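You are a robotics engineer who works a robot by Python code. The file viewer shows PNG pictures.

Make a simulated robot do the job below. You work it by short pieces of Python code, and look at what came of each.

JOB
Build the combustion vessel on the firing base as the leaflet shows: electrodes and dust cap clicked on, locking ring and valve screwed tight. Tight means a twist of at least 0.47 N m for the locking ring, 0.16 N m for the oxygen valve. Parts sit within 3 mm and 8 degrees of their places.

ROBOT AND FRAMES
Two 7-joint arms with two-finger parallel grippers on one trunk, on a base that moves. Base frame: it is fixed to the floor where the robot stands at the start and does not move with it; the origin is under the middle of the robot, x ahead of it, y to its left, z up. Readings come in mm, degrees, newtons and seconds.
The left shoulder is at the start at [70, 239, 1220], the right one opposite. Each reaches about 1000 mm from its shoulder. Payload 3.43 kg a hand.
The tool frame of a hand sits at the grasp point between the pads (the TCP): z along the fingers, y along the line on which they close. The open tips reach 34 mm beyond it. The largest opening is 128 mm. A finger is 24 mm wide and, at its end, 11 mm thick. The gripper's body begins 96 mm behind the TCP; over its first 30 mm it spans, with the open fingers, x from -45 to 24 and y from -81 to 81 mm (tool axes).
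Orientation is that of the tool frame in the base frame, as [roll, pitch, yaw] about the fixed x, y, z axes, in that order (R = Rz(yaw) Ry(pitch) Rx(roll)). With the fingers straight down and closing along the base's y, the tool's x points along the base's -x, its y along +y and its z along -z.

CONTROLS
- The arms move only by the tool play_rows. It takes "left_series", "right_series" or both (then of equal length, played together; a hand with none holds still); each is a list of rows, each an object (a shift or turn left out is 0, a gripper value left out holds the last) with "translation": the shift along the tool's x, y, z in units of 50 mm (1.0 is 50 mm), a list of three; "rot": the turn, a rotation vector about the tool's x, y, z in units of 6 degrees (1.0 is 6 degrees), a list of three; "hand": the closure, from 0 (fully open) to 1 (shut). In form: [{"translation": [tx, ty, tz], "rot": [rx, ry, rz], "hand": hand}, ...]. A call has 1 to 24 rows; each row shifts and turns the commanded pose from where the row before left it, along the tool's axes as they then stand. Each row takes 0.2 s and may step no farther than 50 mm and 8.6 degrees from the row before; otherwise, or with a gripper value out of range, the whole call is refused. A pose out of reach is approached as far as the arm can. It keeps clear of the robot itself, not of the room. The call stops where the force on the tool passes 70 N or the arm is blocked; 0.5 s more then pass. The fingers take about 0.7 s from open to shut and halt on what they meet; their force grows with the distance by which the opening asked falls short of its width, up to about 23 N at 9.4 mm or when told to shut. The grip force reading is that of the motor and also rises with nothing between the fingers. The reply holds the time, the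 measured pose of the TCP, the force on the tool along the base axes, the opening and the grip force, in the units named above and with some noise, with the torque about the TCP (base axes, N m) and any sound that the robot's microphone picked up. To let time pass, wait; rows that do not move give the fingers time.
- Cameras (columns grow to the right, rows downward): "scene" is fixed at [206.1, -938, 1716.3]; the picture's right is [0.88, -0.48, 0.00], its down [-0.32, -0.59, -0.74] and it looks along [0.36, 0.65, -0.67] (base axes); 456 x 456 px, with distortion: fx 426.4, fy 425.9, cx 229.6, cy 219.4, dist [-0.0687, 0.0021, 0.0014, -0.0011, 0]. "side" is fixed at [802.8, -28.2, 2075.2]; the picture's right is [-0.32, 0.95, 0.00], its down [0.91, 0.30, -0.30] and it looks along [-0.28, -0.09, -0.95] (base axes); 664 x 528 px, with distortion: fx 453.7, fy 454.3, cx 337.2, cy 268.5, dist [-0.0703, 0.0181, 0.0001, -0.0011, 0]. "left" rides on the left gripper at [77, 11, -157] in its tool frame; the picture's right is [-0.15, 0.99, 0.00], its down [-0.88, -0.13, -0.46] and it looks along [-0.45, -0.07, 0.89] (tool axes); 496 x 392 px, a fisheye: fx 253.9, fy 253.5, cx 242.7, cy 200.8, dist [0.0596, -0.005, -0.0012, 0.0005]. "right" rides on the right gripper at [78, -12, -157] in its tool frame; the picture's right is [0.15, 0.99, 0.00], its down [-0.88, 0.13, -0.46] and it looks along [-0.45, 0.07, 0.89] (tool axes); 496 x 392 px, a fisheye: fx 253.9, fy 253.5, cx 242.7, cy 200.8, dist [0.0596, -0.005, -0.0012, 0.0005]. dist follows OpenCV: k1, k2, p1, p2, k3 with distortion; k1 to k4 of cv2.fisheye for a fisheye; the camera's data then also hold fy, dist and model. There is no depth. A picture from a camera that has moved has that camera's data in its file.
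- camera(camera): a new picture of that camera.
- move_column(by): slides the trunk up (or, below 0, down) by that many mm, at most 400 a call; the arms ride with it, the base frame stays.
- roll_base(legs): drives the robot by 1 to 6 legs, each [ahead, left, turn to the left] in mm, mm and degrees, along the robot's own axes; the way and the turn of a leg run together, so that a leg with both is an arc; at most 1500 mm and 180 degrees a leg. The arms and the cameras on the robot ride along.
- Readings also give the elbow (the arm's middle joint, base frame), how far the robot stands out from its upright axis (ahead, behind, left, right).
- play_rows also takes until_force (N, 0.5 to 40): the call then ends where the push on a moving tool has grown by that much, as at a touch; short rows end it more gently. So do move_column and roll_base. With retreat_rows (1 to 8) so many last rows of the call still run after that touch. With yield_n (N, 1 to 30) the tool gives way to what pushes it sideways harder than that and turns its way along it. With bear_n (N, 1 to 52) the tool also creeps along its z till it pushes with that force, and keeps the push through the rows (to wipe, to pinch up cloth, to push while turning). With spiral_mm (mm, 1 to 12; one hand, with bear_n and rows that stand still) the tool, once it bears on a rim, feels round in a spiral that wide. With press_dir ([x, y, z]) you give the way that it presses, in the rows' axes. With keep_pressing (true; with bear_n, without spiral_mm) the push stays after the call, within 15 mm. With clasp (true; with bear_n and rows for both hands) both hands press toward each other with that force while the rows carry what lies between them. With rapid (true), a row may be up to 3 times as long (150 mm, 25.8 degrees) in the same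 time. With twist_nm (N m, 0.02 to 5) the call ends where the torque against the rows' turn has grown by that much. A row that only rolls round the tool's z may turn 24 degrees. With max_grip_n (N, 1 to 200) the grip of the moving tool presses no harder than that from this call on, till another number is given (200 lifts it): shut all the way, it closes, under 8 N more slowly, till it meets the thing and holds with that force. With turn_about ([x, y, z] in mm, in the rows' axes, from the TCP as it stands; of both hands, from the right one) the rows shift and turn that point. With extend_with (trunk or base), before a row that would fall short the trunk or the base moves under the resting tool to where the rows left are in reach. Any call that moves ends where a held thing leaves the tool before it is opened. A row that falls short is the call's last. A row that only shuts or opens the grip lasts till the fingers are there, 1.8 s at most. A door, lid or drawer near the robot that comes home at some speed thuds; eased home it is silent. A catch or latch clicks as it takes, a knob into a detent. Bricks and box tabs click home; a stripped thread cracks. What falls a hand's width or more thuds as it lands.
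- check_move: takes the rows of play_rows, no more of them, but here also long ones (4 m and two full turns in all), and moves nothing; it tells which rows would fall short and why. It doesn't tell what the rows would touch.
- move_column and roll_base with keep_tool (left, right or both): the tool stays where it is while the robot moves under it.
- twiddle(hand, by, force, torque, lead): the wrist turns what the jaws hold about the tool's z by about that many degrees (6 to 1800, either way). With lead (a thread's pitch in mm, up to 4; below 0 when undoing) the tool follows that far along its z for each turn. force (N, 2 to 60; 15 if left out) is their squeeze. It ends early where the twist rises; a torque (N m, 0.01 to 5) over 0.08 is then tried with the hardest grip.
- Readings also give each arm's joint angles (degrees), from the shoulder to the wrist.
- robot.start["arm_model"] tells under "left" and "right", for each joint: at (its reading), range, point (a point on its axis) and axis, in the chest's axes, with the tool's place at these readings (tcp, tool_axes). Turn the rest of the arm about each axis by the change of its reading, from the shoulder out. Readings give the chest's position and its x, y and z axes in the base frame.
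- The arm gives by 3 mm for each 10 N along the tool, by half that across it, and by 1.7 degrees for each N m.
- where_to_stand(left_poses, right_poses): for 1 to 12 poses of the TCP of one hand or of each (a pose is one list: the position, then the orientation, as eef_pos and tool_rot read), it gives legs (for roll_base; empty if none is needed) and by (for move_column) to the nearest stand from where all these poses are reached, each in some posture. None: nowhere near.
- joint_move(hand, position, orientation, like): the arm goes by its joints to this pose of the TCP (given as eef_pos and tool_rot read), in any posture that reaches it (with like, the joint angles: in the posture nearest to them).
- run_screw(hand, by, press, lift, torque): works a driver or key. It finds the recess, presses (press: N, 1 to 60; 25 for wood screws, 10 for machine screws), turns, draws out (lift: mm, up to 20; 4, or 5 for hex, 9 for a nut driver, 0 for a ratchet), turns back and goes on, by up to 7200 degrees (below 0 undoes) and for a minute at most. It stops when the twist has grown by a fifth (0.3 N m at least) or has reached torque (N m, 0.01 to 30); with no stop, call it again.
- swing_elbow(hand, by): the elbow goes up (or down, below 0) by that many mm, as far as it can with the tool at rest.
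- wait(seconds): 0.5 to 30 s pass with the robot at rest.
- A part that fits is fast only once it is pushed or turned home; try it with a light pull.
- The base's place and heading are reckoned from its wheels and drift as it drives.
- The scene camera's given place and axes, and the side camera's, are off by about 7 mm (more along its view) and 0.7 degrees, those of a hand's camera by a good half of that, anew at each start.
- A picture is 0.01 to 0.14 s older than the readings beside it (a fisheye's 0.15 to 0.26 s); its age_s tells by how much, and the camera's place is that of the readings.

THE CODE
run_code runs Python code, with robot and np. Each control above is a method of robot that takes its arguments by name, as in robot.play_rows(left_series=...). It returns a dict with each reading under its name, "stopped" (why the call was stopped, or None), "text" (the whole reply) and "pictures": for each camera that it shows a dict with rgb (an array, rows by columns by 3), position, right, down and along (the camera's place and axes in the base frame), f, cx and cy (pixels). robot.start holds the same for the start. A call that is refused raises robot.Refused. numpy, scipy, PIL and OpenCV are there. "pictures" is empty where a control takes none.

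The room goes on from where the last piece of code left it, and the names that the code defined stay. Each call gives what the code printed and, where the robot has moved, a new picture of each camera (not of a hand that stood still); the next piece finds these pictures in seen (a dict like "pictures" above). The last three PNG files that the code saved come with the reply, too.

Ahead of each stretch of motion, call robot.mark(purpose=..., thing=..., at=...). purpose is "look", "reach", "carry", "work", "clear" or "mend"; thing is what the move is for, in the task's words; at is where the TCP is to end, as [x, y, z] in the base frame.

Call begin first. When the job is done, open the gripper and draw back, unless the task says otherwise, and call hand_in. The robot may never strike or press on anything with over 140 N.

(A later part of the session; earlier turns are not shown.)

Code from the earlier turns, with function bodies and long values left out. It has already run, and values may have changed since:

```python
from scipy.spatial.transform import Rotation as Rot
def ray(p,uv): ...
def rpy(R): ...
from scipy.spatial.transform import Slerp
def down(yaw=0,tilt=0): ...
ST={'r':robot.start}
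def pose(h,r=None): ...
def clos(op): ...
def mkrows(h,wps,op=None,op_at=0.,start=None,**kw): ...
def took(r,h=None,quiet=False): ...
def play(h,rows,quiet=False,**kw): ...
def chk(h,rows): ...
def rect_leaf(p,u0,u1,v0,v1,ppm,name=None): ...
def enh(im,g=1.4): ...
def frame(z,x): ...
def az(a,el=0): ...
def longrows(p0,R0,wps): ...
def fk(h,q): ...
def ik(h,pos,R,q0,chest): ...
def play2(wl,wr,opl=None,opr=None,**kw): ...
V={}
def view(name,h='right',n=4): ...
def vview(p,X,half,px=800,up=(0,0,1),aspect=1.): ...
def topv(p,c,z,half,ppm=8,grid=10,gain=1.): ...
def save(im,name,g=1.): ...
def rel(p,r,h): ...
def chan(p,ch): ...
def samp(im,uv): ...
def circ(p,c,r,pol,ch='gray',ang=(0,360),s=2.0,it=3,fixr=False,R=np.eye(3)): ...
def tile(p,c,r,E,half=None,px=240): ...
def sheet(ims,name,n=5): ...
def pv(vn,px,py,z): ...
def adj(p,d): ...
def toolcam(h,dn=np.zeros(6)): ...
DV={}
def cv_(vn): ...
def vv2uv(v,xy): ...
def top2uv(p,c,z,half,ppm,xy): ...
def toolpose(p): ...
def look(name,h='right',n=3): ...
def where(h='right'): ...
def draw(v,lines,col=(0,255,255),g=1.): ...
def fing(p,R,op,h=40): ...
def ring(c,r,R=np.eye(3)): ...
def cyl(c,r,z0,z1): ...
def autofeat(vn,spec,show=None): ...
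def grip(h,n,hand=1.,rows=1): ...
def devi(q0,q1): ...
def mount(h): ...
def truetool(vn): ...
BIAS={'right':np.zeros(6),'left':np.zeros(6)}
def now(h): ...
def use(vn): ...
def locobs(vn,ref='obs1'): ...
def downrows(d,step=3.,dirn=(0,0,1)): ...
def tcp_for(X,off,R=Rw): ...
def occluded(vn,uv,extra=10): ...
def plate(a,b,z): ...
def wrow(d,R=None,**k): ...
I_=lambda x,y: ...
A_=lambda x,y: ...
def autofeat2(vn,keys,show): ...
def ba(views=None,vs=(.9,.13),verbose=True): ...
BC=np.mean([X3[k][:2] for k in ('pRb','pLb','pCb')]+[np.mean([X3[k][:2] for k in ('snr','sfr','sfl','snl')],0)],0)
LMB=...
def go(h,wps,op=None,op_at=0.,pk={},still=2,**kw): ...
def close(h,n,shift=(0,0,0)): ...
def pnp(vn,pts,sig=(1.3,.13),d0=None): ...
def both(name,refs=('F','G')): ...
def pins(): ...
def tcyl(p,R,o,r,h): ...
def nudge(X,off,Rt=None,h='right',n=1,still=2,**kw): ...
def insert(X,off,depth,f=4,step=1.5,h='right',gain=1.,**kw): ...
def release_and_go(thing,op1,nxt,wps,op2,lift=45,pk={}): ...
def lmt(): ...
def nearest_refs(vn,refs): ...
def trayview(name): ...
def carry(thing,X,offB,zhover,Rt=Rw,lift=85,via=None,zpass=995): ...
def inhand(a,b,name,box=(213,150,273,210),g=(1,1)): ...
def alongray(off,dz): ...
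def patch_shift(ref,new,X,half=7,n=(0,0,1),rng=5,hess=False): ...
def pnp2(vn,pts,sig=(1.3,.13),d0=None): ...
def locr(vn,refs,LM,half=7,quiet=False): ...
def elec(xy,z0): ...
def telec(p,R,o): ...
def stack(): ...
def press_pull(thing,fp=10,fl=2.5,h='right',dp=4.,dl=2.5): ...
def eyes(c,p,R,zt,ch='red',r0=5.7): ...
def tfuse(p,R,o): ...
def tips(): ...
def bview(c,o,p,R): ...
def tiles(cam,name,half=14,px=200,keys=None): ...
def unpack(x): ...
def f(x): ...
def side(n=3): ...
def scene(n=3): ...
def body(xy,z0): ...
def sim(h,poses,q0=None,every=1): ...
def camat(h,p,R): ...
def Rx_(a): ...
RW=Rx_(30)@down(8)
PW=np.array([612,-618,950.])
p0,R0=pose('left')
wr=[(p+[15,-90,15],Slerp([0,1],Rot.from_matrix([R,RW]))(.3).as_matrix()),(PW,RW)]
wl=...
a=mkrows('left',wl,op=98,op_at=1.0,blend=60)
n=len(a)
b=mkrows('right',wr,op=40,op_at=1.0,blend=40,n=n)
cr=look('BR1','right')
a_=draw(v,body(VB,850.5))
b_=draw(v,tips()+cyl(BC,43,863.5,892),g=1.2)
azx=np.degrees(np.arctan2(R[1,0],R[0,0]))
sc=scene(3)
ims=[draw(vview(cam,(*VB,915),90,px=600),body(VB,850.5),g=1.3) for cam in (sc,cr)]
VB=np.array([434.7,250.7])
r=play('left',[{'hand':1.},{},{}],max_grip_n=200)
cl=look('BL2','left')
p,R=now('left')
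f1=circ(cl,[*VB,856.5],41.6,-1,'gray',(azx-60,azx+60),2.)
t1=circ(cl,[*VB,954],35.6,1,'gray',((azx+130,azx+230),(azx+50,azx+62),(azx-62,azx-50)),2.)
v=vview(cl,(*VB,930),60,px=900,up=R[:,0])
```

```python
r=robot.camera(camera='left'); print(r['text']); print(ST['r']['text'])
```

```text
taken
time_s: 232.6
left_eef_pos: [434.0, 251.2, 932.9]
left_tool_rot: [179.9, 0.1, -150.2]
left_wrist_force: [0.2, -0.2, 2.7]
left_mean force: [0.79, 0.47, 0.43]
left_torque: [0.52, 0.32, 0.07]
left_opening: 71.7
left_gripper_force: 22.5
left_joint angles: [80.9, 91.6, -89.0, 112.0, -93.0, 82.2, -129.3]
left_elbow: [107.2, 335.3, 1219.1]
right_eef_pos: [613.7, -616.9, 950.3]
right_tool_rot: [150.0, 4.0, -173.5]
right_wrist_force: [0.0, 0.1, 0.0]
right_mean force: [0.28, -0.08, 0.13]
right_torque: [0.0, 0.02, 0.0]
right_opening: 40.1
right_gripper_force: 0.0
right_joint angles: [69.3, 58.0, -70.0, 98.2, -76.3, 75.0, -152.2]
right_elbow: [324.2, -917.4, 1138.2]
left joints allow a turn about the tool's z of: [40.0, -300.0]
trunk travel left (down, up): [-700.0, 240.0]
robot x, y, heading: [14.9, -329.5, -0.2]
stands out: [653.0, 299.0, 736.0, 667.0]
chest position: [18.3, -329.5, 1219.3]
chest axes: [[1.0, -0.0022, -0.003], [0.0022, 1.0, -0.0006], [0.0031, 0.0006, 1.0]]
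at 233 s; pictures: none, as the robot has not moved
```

```python
offV=np.array([-1.,0.3,83.5]); RV=down(0)
robot.mark(purpose='carry',thing='vessel body',at=list(tcp_for([*BC,896],offV,RV)))
p,R=now('left'); hv=tcp_for([*BC,1001],offV,RV)
r=go('left',[(p+[0,0,70],R),(np.array([470,60,1100.]),down(20)),(hv+[-8,40,35],RV),(hv,RV)],pk=dict(step=36,blend=45),still=3)
print(r['left_mean force'],r['left_joint angles'],r['left_elbow'])
look('BL3','left'); BIAS['left']=np.zeros(6); cl=locr('BL3',['AC','AE','AM','AO','O','F'],LMB); p,R=use('BL3'); where('left')
look('BR2','right'); cr=cv_('BR2')
def vbody(p,R,off=None):
    off=offV if off is None else off
    return tcyl(p,R,off,42,6)+[ring(p+R@(off-[0,0,103.5]),36.3,R)]
v=vview(cl,(*BC,930),90,px=700,up=R[:,0]); draw(v,vbody(p,R),g=1.3); a_=draw(v,cyl(BC,43,863.5,892)+[ring([*BC,868],65)],(255,0,0))
v=vview(cr,(*BC,960),110,px=700); draw(v,vbody(p,R),g=1.2); b_=draw(v,tips()+cyl(BC,43,863.5,892),(255,0,0))
sheet([a_,b_],'a.png')
```

```text
left t 238.4 pos [554.8, -387.3, 1079.5] rot [179.7, 0.1, 179.9] F [-0.5, 0.0, -14.2] T [0.02, 0.07, 0.01] op 71.6 g 22.9
  >> left joints allow a turn about the tool's z of: [80.0, -300.0]
left t 238.9 pos [554.8, -387.4, 1079.4] rot [179.7, 0.0, 179.9] F [1.1, 0.2, -13.9] T [0.02, 0.04, 0.01] op 71.6 g 23.3
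  >> left joints allow a turn about the tool's z of: [80.0, -300.0]
[0.31, 0.4, -13.69] [96.6, 9.3, -82.9, 97.2, -82.7, 97.5, -91.2] [509.3, -56.9, 1272.3]
BL3 n 12 res 0.15 0.26 dv [-1.57 -0.84  5.73  0.1   0.1   0.  ]
left TCP by camera [ 556.86 -390.32 1074.66] tilt/yaw [ 0.35 -0.09  0.01] reading-cam [-2.06  2.92  4.74]
at 239 s; pictures: scene, left, side, a.png
```

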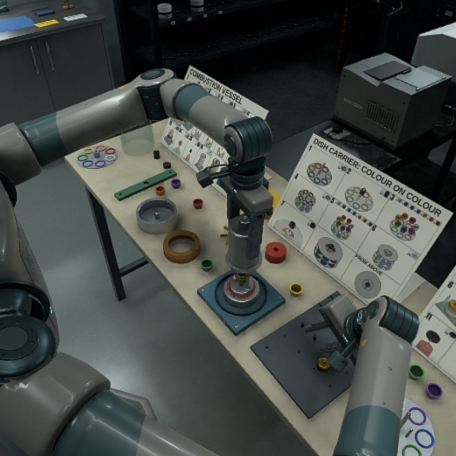

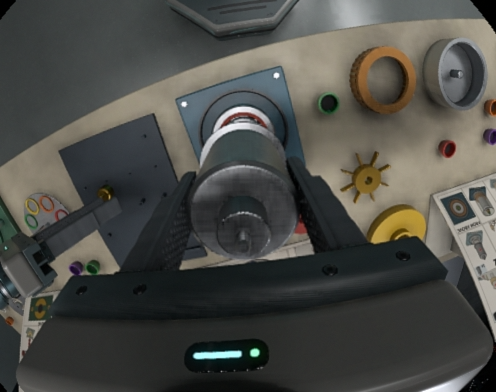

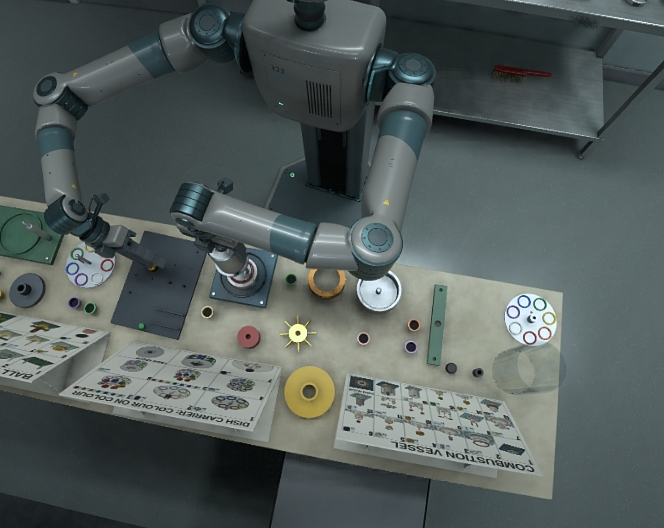

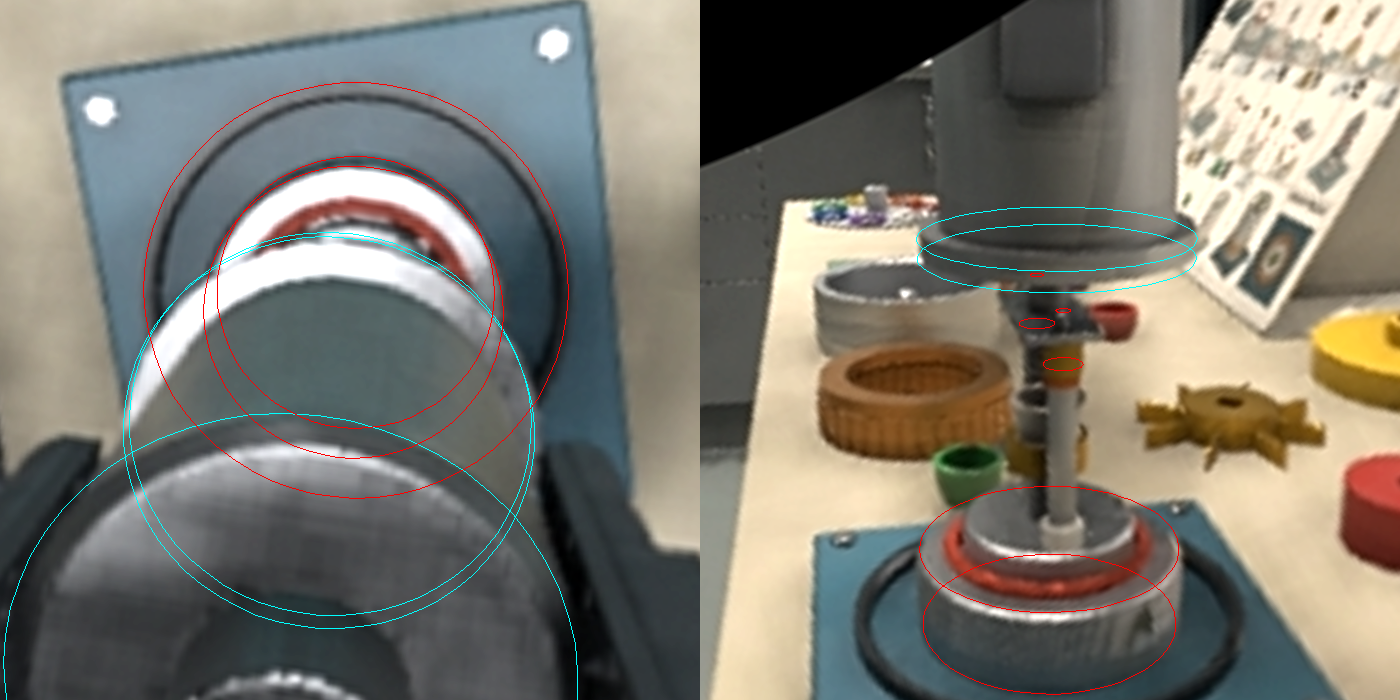

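```python
BIAS['right']=np.zeros(6); cr=locr('BR2',['AC','AE','AM','AO','O','F','A'],LMB)
for nm,cam,an in (('left',cl,(110,250)),('AC',cv_('AC'),(90,270)),('O',cv_('O'),(10,190)),('F',cv_('F'),(10,190))):
    print(nm,'shoulder',circ(cam,[*BC,891.5],42.5,-1,'gray',an,1.5)[:3],'oring',circ(cam,[*BC,895],34.7,-1,'red',an,2)[:3])
v=vview(cr,(*BC,985),55,px=900); a_=draw(v,[],g=1.7)
v=vview(cl,(*BC,985),55,px=900,up=R[:,0]); b_=draw(v,[],g=1.)
sheet([a_,b_],'a.png')
v=vview(cr,(*BC,890),60,px=900); draw(v,[ring([*BC,892],43),ring([*BC,903.9],29)],g=1.2).save('b.png')
```

```text
BR2 n 7 res 0.25 0.4 dv [ 0.22  1.18 -1.14  0.08 -0.06 -0.04]
left shoulder (array([ 555.5 , -386.56,  891.5 ]), np.float64(41.65603823560808), 0.16177027315827572) oring (array([ 555.96, -386.66,  895.  ]), np.float64(34.599184551113055), 0.25527525294485687)
AC shoulder (array([ 555.68, -386.61,  891.5 ]), np.float64(41.76632719094507), 0.15809931855570653) oring (array([ 554.37, -386.41,  895.  ]), np.float64(33.59082880899354), 0.3123322302371777)
O shoulder (array([ 555.93, -386.89,  891.5 ]), np.float64(42.06184042575607), 0.24815471878785203) oring (array([ 555.45, -386.22,  895.  ]), np.float64(34.14464483593174), 0.1632747389402786)
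F shoulder (array([ 556.28, -386.88,  891.5 ]), np.float64(42.24182157057848), 0.2501705571311956) oring (array([ 555.24, -385.74,  895.  ]), np.float64(32.68616686832363), 0.9731687276863844)
at 239 s; pictures: a.png, b.png
```

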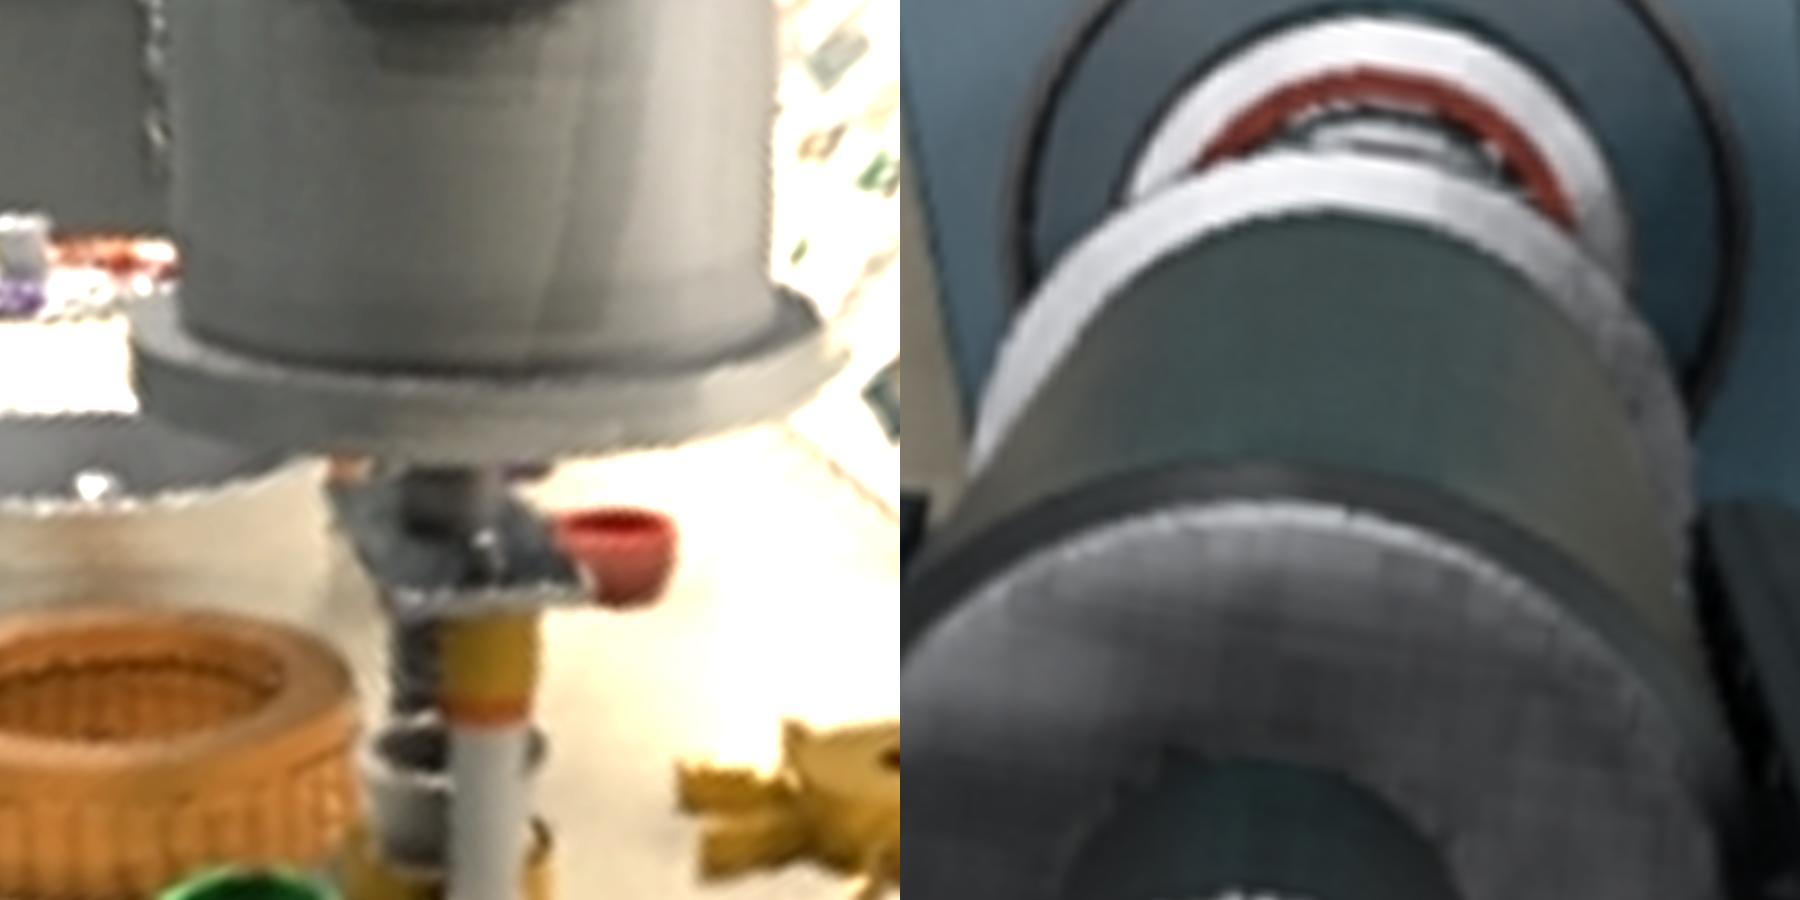

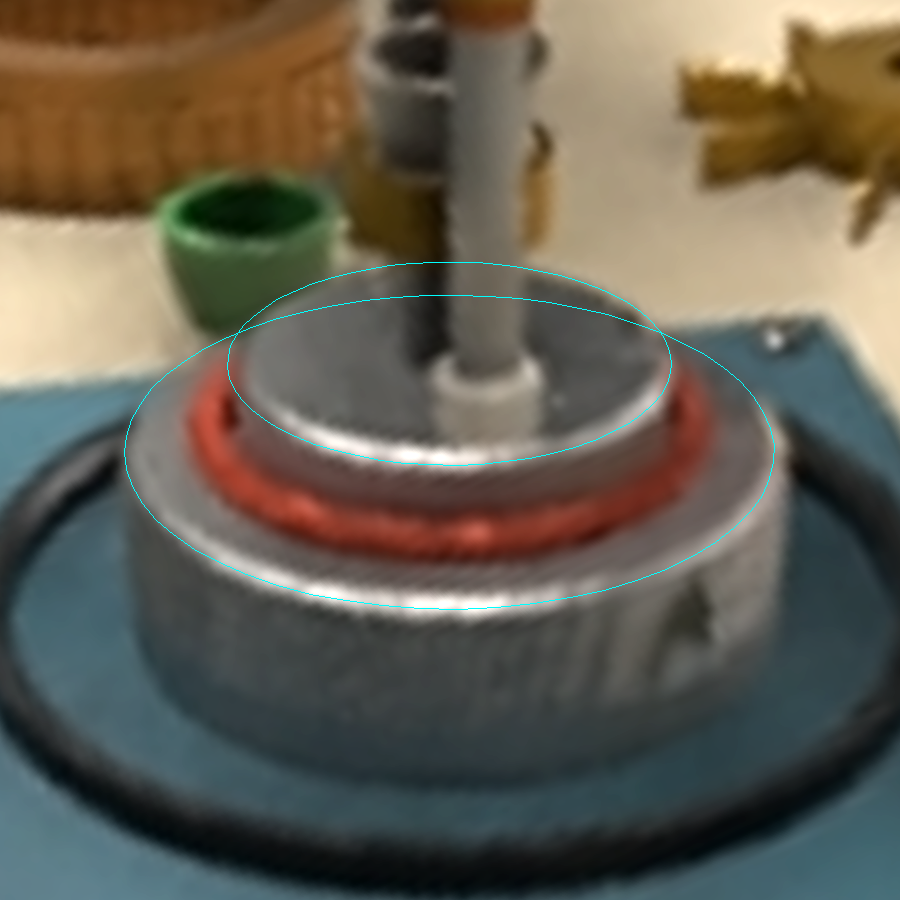

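```python
vo=vview(cr,(*BC,985),55,px=900)
def zat(v,uv,xy,r):
    d=ray(v,uv)[0]; o=v['position']; D=np.linalg.norm(np.array(xy)-o[:2])-r; return o[2]+d[2]*D/np.hypot(d[0],d[1])
c0=(558.4,-390.3)
print('flange bottom',zat(vo,(477,466),c0,42.3),'top',zat(vo,(477,398),c0,42.3),'junction',zat(vo,(477,378),c0,36.4),'baffle edge',zat(vo,(495,600),BC,26.3))
for z in (998,1000,1002):
    f=circ(cl,[*c0,z],36.4,1,'gray',(115,235),2); g=circ(cl,[*c0,z],42,-1,'gray',((105,150),(215,250)),2)
    f2=circ(cl,[*c0,z],36.4,1,'gray',(115,235),2,fixr=True)
    print(z,f[:3],g[:3],f2[:3])
print('on table'); c2=cv_('BL2'); p2,R2=toolpose(V['BL2'])
for z in (856,858,860):
    f=circ(c2,[434.5,252,z],36.4,1,'gray',(azx-55,azx+55),2); print(z,f[:3],R2.T@(f[0]-p2))
inhand('BL2','BL3','a.png',box=(183,110,303,265))
```

```text
flange bottom 995.2685030497948 top 1002.6496771816494 junction 1003.4000907467962 baffle edge 974.2252304457936
998 (array([ 559.68, -388.67,  998.  ]), np.float64(36.20865675326178), 0.06200782203959463) (array([ 559.46, -388.75,  998.  ]), np.float64(42.29569217109862), 0.15145565598764107) (array([ 559.88, -388.7 ,  998.  ]), 36.4, 0.12833311271714506)
1000 (array([ 559.09, -388.61, 1000.  ]), np.float64(35.9788565267355), 0.08088687239807413) (array([ 558.83, -388.67, 1000.  ]), np.float64(41.96807402087204), 0.12925066572753366) (array([ 559.55, -388.55, 1000.  ]), 36.4, 0.1271474659127486)
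1002 (array([ 558.31, -388.5 , 1002.  ]), np.float64(35.602826025745834), 0.12930382180167171) (array([ 558.14, -388.58, 1002.  ]), np.float64(41.632639593518775), 0.10950015675600767) (array([ 559.2 , -388.47, 1002.  ]), 36.4, 0.14897290524815304)
on table
856 (array([434.84, 253.44, 856.  ]), np.float64(36.47326261090275), 0.13414590686899744) [-1.77  1.17 78.08]
858 (array([434.13, 253.11, 858.  ]), np.float64(36.06614746804958), 0.14751657249912142) [-0.98  1.25 76.07]
860 (array([433.46, 252.82, 860.  ]), np.float64(35.72398233861467), 0.15240798988879703) [-0.26  1.34 74.07]
at 239 s; pictures: a.png
```

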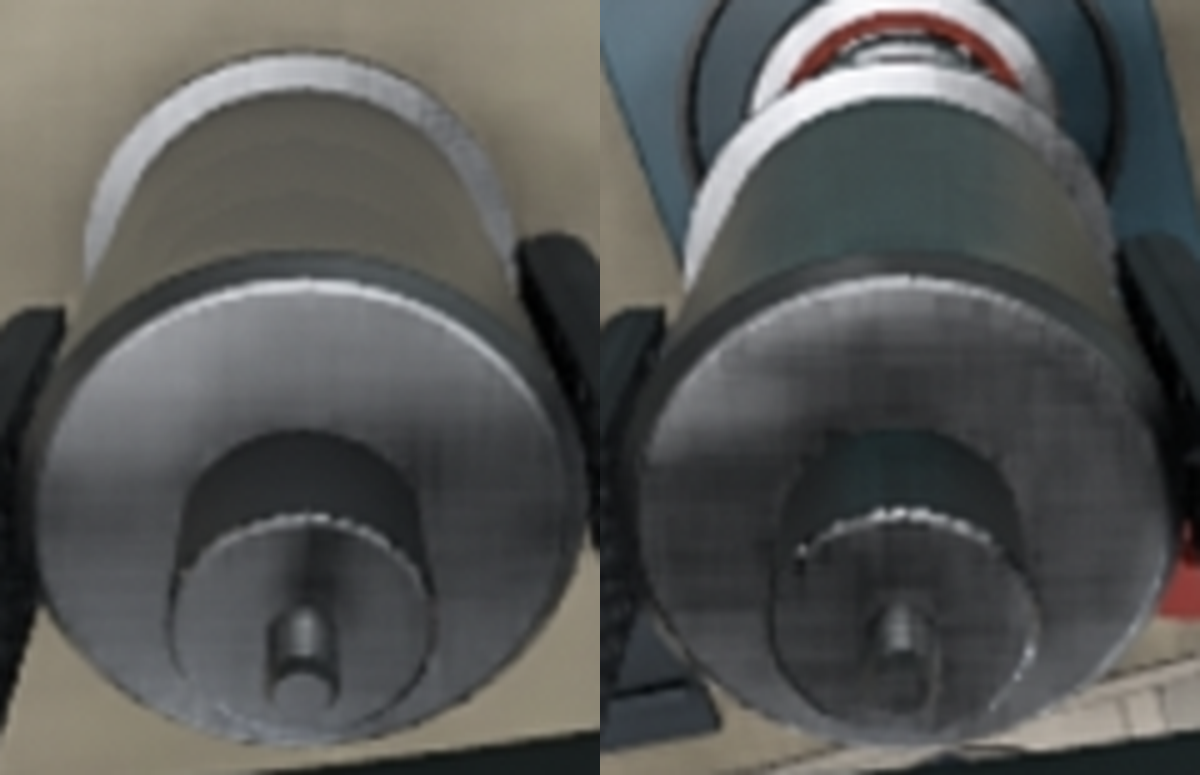

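```python
def tcam(vn): # picture in the tool frame (camera model mount)
    m=dict(mount(V[vn]['hand'])); m['rgb']=V[vn]['rgb']; m['f64']=V[vn]['f64']; return m
def inh(vn):
    m=tcam(vn)
    a=circ(m,[-1,1,71.7],35.6,1,'gray',(-55,55),2.5,fixr=True); b=circ(m,[0,0,-27.5],31,0,'gray',(-50,50),2.5); c_=circ(m,[0,0,-45],14,0,'gray',(-50,50),2.5)
    print(vn,'junction',a[:3],'top',b[:3],'boss',c_[:3]); return a[0],b,c_
for vn in ('BL2','BL3'): inh(vn)
for z in (1100,1102,1104):
    print(z,circ(cl,[557,-390,z],31,0,'gray',(120,240),3)[:3],circ(cl,[557,-390,z-4],35.6,-1,'gray',(130,230),2)[:3],circ(cl,[557,-390,z+17],14,0,'gray',((120,240),(280,340)),3)[:3])
# observer silhouettes
v=vview(cr,(*BC,1020),55,px=900); im=v['rgb'].astype(float).mean(2)
from scipy.ndimage import gaussian_filter1d
for row in range(60,600,60):
    pr=gaussian_filter1d(im[row-15:row+15].mean(0),3,order=1); a=120+np.argmax(np.abs(pr[120:230])); b=720+np.argmax(np.abs(pr[720:830]))
    d=ray(v,((a+b)/2,row))[0]; t=(-388.5-v['position'][1])/d[1]; print(row,a,b,v['position']+d*t,(b-a)*t/v['f'])
save(v,'a.png',1.5)
```

```text
BL2 junction (array([ 0.28,  1.51, 71.7 ]), 35.6, 0.13469902771528694) top (array([  2.91,   2.06, -27.5 ]), np.float64(29.884680174670642), 0.059151397215230474) boss (array([  1.06,   1.66, -45.  ]), np.float64(12.660169393740455), 0.2462783401202801)
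BL3 junction (array([-1.17,  1.49, 71.7 ]), 35.6, 0.0847952690398148) top (array([  2.83,   1.93, -27.5 ]), np.float64(30.159042668877916), 0.0783349611389751) boss (array([ -0.88,   0.95, -45.  ]), np.float64(15.142265640338014), 0.22720556210207968)
1100 (array([ 555.16, -388.6 , 1100.  ]), np.float64(30.613638082140973), 0.11745310879547716) (array([ 559.85, -390.15, 1096.  ]), np.float64(37.21167075167814), 0.2774655809819843) (array([ 557.29, -389.66, 1117.  ]), np.float64(13.380310357349096), 0.269359812938183)
1102 (array([ 553.26, -388.65, 1102.  ]), np.float64(29.438138613825448), 0.16928371584394916) (array([ 559.43, -390.17, 1098.  ]), np.float64(35.29800372652292), 0.13665184493934932) (array([ 558.69, -389.61, 1119.  ]), np.float64(15.640377804358387), 0.24297036708858144)
1104 (array([ 552.28, -388.43, 1104.  ]), np.float64(29.147400299040186), 0.15350593263976542) (array([ 557.6 , -389.55, 1100.  ]), np.float64(34.011530002285475), 0.12211851811545386) (array([ 558.18, -389.47, 1121.  ]), np.float64(16.174976377798345), 0.305208115815715)
60 120 771 [ 555.4  -388.5  1067.15] 78.21508605825716
120 120 771 [ 555.4  -388.5  1060.06] 78.25876779009079
180 189 810 [ 561.88 -388.5  1052.91] 74.82037780239429
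240 171 780 [ 559.01 -388.5  1045.72] 73.44321374378026
300 159 797 [ 559.32 -388.5  1038.48] 77.09993528693609
360 159 772 [ 557.82 -388.5  1031.2 ] 74.24371594626409
420 158 767 [ 557.46 -388.5  1023.86] 73.97624542268672
480 176 768 [ 558.62 -388.5  1016.46] 72.17856192969376
540 180 766 [ 558.76 -388.5  1009.01] 71.73501547395632
at 239 s; pictures: a.png
```

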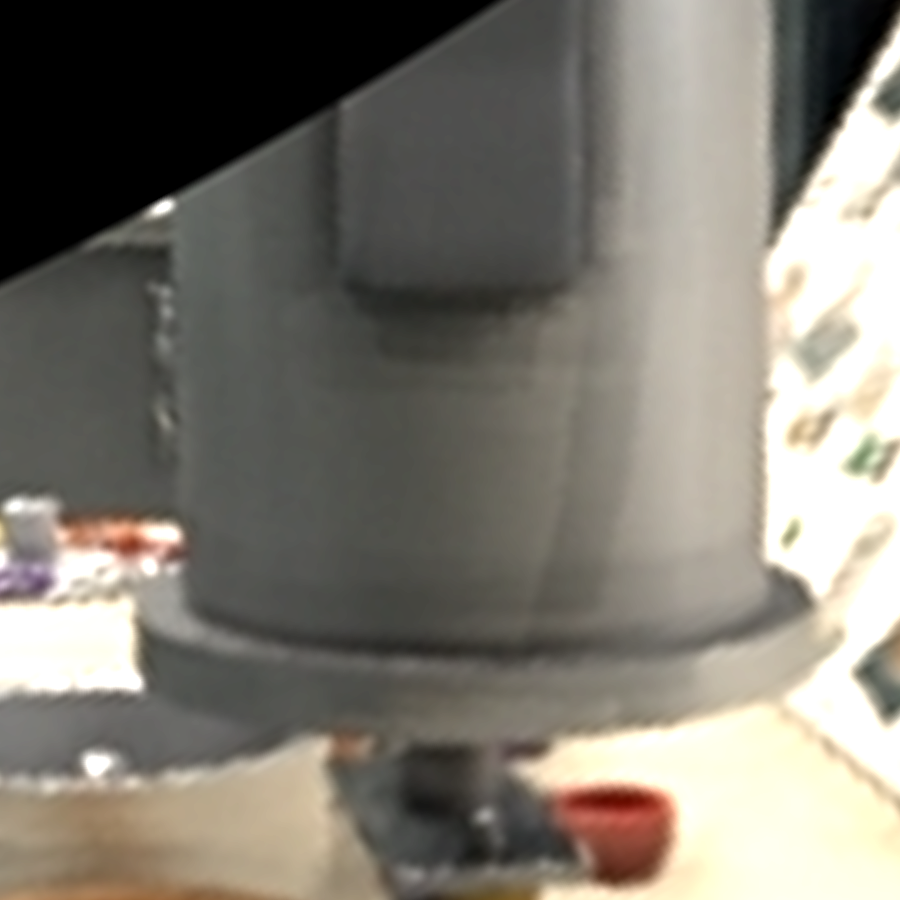

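```python
p,R=now('left')
offV=R.T@(np.array([558.5,-388.5,995.8])-p); axV=np.array([-.0166,0,1.]); print(offV,R@axV)
def upright(R,ax):
    d=R@ax; d=d/np.linalg.norm(d); w=np.cross(d,[0,0,-1.]); return Rot.from_rotvec(w).as_matrix()@R
RV=upright(R,axV); print(rpy(RV))
r=nudge([556.0,-386.9,980.5],offV,RV,h='left',n=3,still=3)
def vlook(name):
    look(name,'left'); cl=locr(name,['BL3','AC','AE','AM','AO','O','F'],LMB); p,R=use(name); where('left')
    look('o'+name,'right'); DV['o'+name]=DV['BR2'].copy(); cr=locr('o'+name,['BR2'],LMB)
    return cl,cr,p,R
cl,cr,p,R=vlook('BL4'); inh('BL4'); print('flange',p+R@offV,'axis',R@axV, r['left_mean force'])
def vshow(cl,cr,p,R,half=55):
    X=p+R@offV; Rb_=frame(R@axV,R[:,0]); ax=R@axV
    ln=[ring(X,42.3,Rb_),ring(X-ax*7,42.3,Rb_),ring(X-ax*7,36.2,Rb_)]
    v=vview(cr,(*BC,X[2]-10),half,px=800); draw(v,ln,g=1.4); a_=draw(v,[ring([*BC,892],43.3),ring([*BC,903.9],29)],(255,0,0))
    v=vview(cl,(*BC,X[2]),half,px=800,up=R[:,0]); draw(v,ln[1:],g=1.); b_=draw(v,[ring([*BC,891.5],42)],(255,0,0))
    sheet([a_,b_],'a.png')
vshow(cl,cr,p,R)
```

```text
[-1.51  1.33 78.88] [ 0.02  0.01 -1.  ]
[ 180.     -0.95 -179.99]
left t 240.3 pos [553.7, -384.8, 1066.1] rot [-179.9, -1.1, 179.8] F [-0.1, -1.1, -14.5] T [0.01, 0.06, 0.0] op 71.6 g 23.2
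  >> left joints allow a turn about the tool's z of: [80.0, -300.0]
BL4 n 12 res 0.09 0.2 dv [-1.28  0.36  4.62  0.12  0.13  0.05]
left TCP by camera [ 555.57 -386.94 1061.07] tilt/yaw [-0.19  1.04  0.01] reading-cam [-1.87  2.14  5.03]
oBL4 n 19 res 0.04 0.11 dv [ 0.13  1.04 -0.93  0.08 -0.07 -0.07]
BL4 junction (array([-1.23,  1.38, 71.7 ]), 35.6, 0.12009587192357202) top (array([  3.  ,   1.75, -27.5 ]), np.float64(29.90274322976753), 0.10043003668644701) boss (array([ -0.3 ,   1.08, -45.  ]), np.float64(14.530202475718312), 0.2119438088340587)
flange [ 555.64 -385.88  982.18] axis [-0. -0. -1.] [-0.07, 0.11, -13.91]
at 240 s; pictures: scene, left, side, a.png
```

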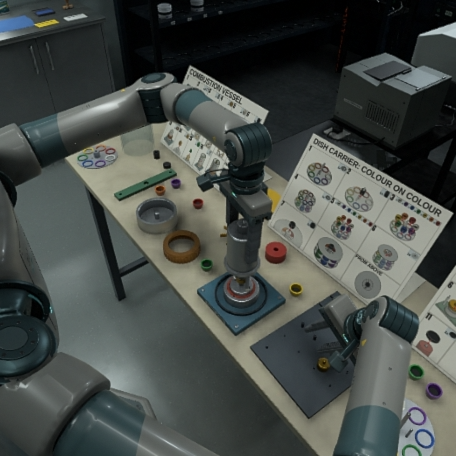

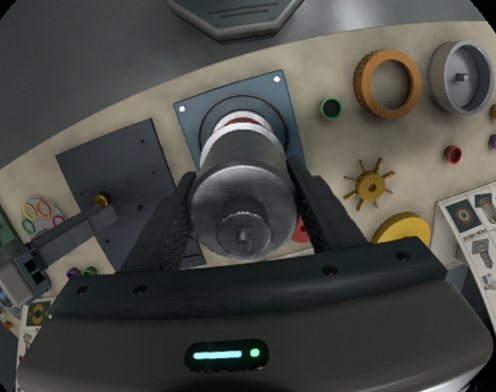

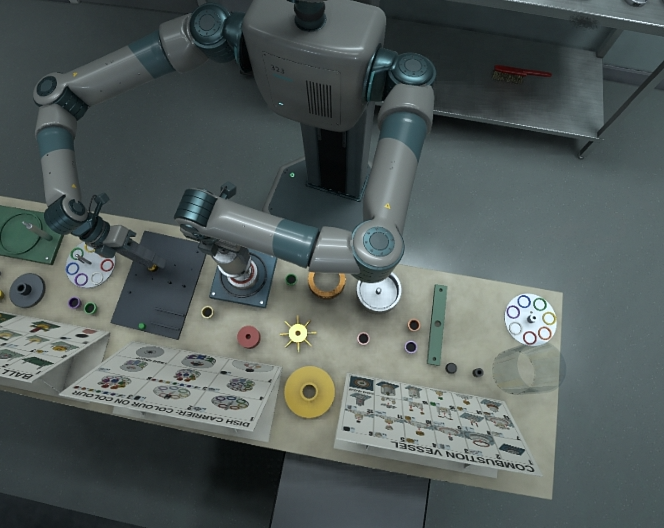

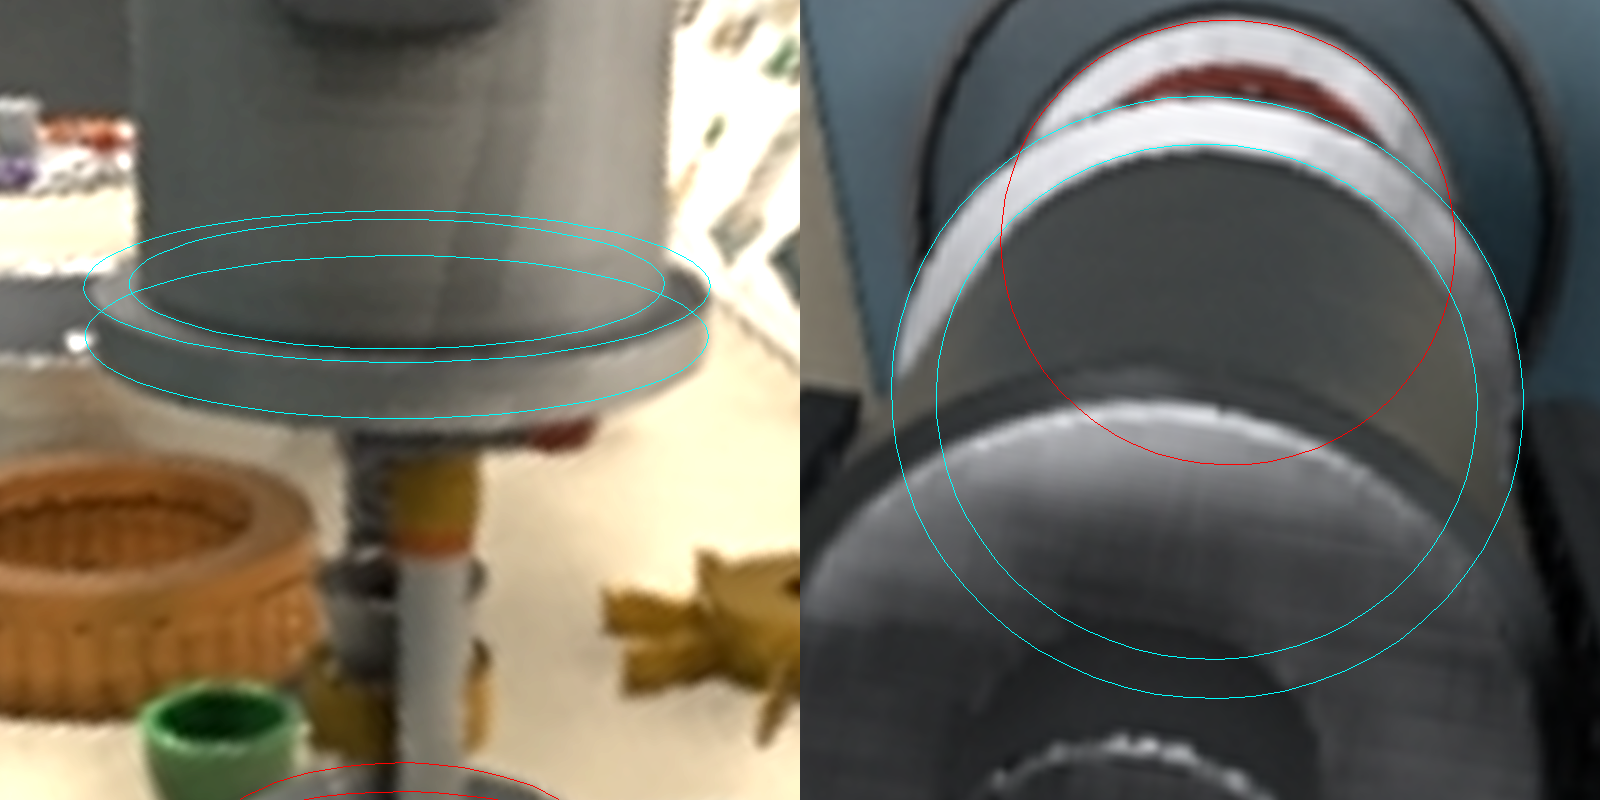

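```python
p,R=now('left'); X=p+R@offV
e=np.array([556.0-X[0],-386.8-X[1],-1.5])
rows=[wrow(e,R)]+[wrow([0,0,-1.6],R)]*7+[wrow([0,0,-3.],R)]+[wrow([0,0,-4.8],R)]*12+[{},{}]
r=play('left',rows,until_force=3.5)
if r['stopped']: r=took(robot.wait(seconds=.5),'left')
cl,cr,p,R=vlook('BL5'); inh('BL5'); print('flange',p+R@offV,'axis',R@axV, r['left_mean force']); vshow(cl,cr,p,R)
```

```text
left t 245.0 pos [553.4, -386.5, 992.9] rot [-179.9, -1.1, 179.8] F [0.4, 0.3, -14.7] T [0.0, 0.04, -0.01] op 71.6 g 22.9
  >> left joints allow a turn about the tool's z of: [80.0, -260.0]
BL5 n 11 res 0.09 0.27 dv [-1.96  0.51  4.23  0.09  0.15 -0.08]
left TCP by camera [ 555.83 -387.83  988.87] tilt/yaw [-0.27  1.15  0.01] reading-cam [-2.43  1.33  4.03]
oBL5 n 11 res 0.01 0.07 dv [ 0.31  1.28 -0.99  0.07 -0.05 -0.02]
BL5 junction (array([-1.25,  1.4 , 71.7 ]), 35.6, 0.1385588550656493) top (array([  2.8 ,   1.79, -27.5 ]), np.float64(30.0753817282767), 0.08276074581713729) boss (array([ -0.37,   1.07, -45.  ]), np.float64(14.530430068364975), 0.2664789838867199)
flange [ 555.76 -386.86  909.97] axis [-0. -0. -1.] [0.17, 0.04, -14.07]
at 245 s; pictures: scene, left, side, a.png
```

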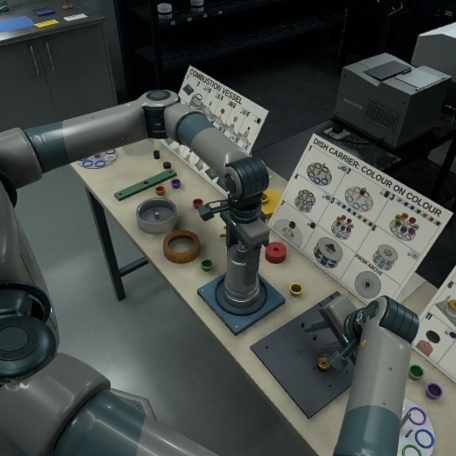

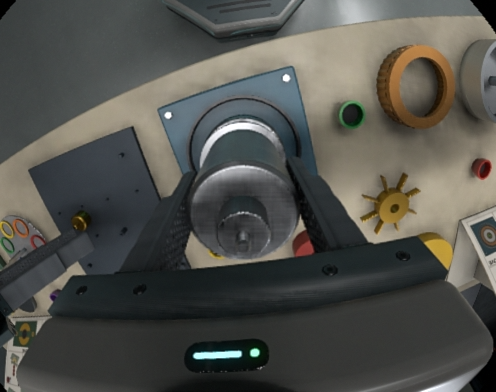

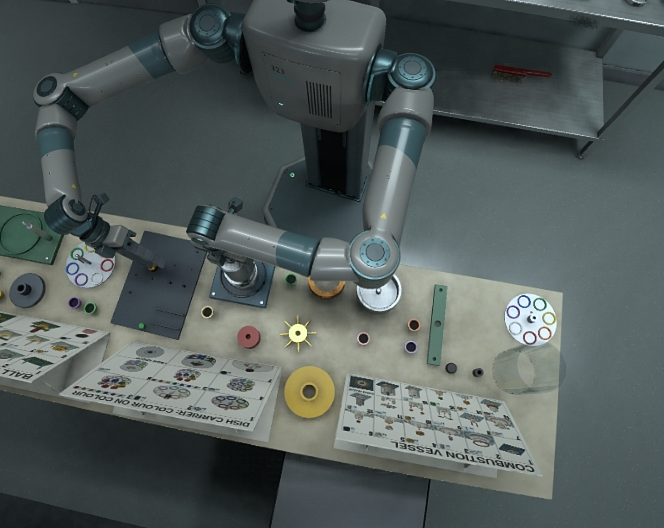

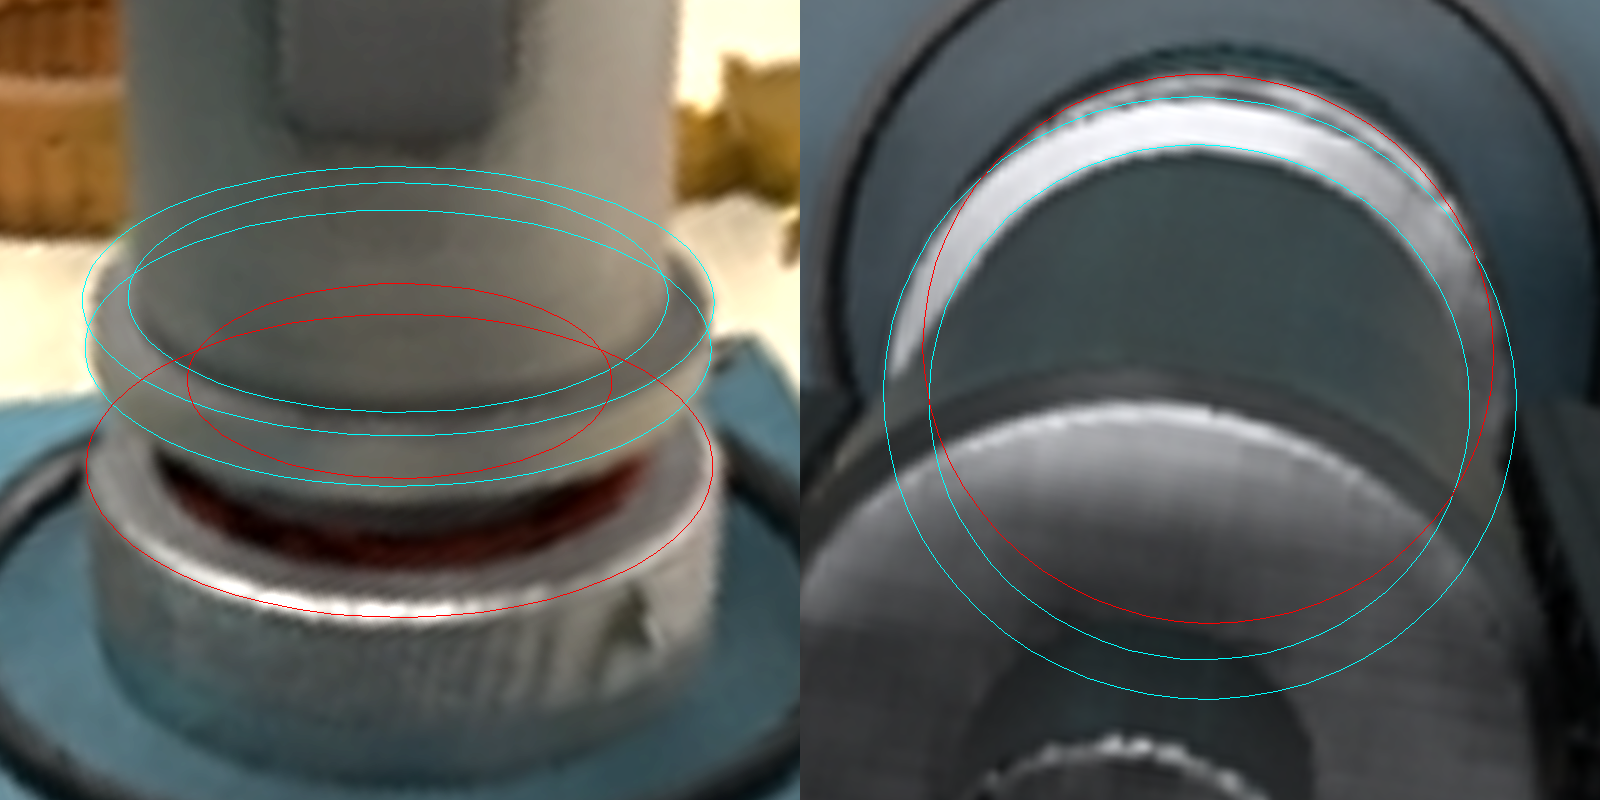

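```python
r=insert([556.0,-386.9,0],offV,23,f=14,step=1.1,h='left')
cl,cr,p,R=vlook('BL6'); inh('BL6'); print('flange',p+R@offV,'axis',R@axV, r['left_mean force']); vshow(cl,cr,p,R)
v=vview(cr,(*BC,940),110,px=900); save(v,'b.png',1.3)
```

```text
left t 249.0 pos [552.8, -386.1, 980.8] rot [180.0, -1.0, 179.8] F [0.7, -0.5, -11.0] T [0.05, -0.03, 0.02] op 71.6 g 23.0
STOPPED stopped in row 17 (left hand): the force on the tool changed by as much as was asked; the commanded pose now lies on the row's line, as far along as the tool got
  >> left joints allow a turn about the tool's z of: [80.0, -260.0] | stopped in row 17 (left hand): the force on the tool changed by as much as was asked; the commanded pose now lies on the row's line, as far along as the tool got
left t 249.5 pos [552.8, -386.0, 980.8] rot [180.0, -1.0, 179.8] F [0.8, 0.4, -10.4] T [0.07, 0.04, -0.02] op 71.6 g 22.9
BL6 n 12 res 0.08 0.21 dv [-1.06 -0.13  5.57  0.07  0.1  -0.06]
left TCP by camera [ 554.79 -388.91  977.39] tilt/yaw [0.1  1.08 0.02] reading-cam [-1.99  2.91  3.41]
oBL6 n 13 res 0.05 0.17 dv [ 0.33  1.06 -0.84  0.07 -0.07 -0.05]
BL6 junction (array([-2.  ,  1.36, 71.7 ]), 35.6, 0.15939173170482404) top (array([  3.46,   1.65, -27.5 ]), np.float64(29.556956561061906), 0.15272013819103833) boss (array([  0.94,   0.96, -45.  ]), np.float64(13.697095154598985), 0.14879829361477134)
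flange [ 554.82 -387.44  898.5 ] axis [-0.  0. -1.] [1.11, -0.22, -11.33]
at 250 s; pictures: scene, left, side, a.png, b.png
```

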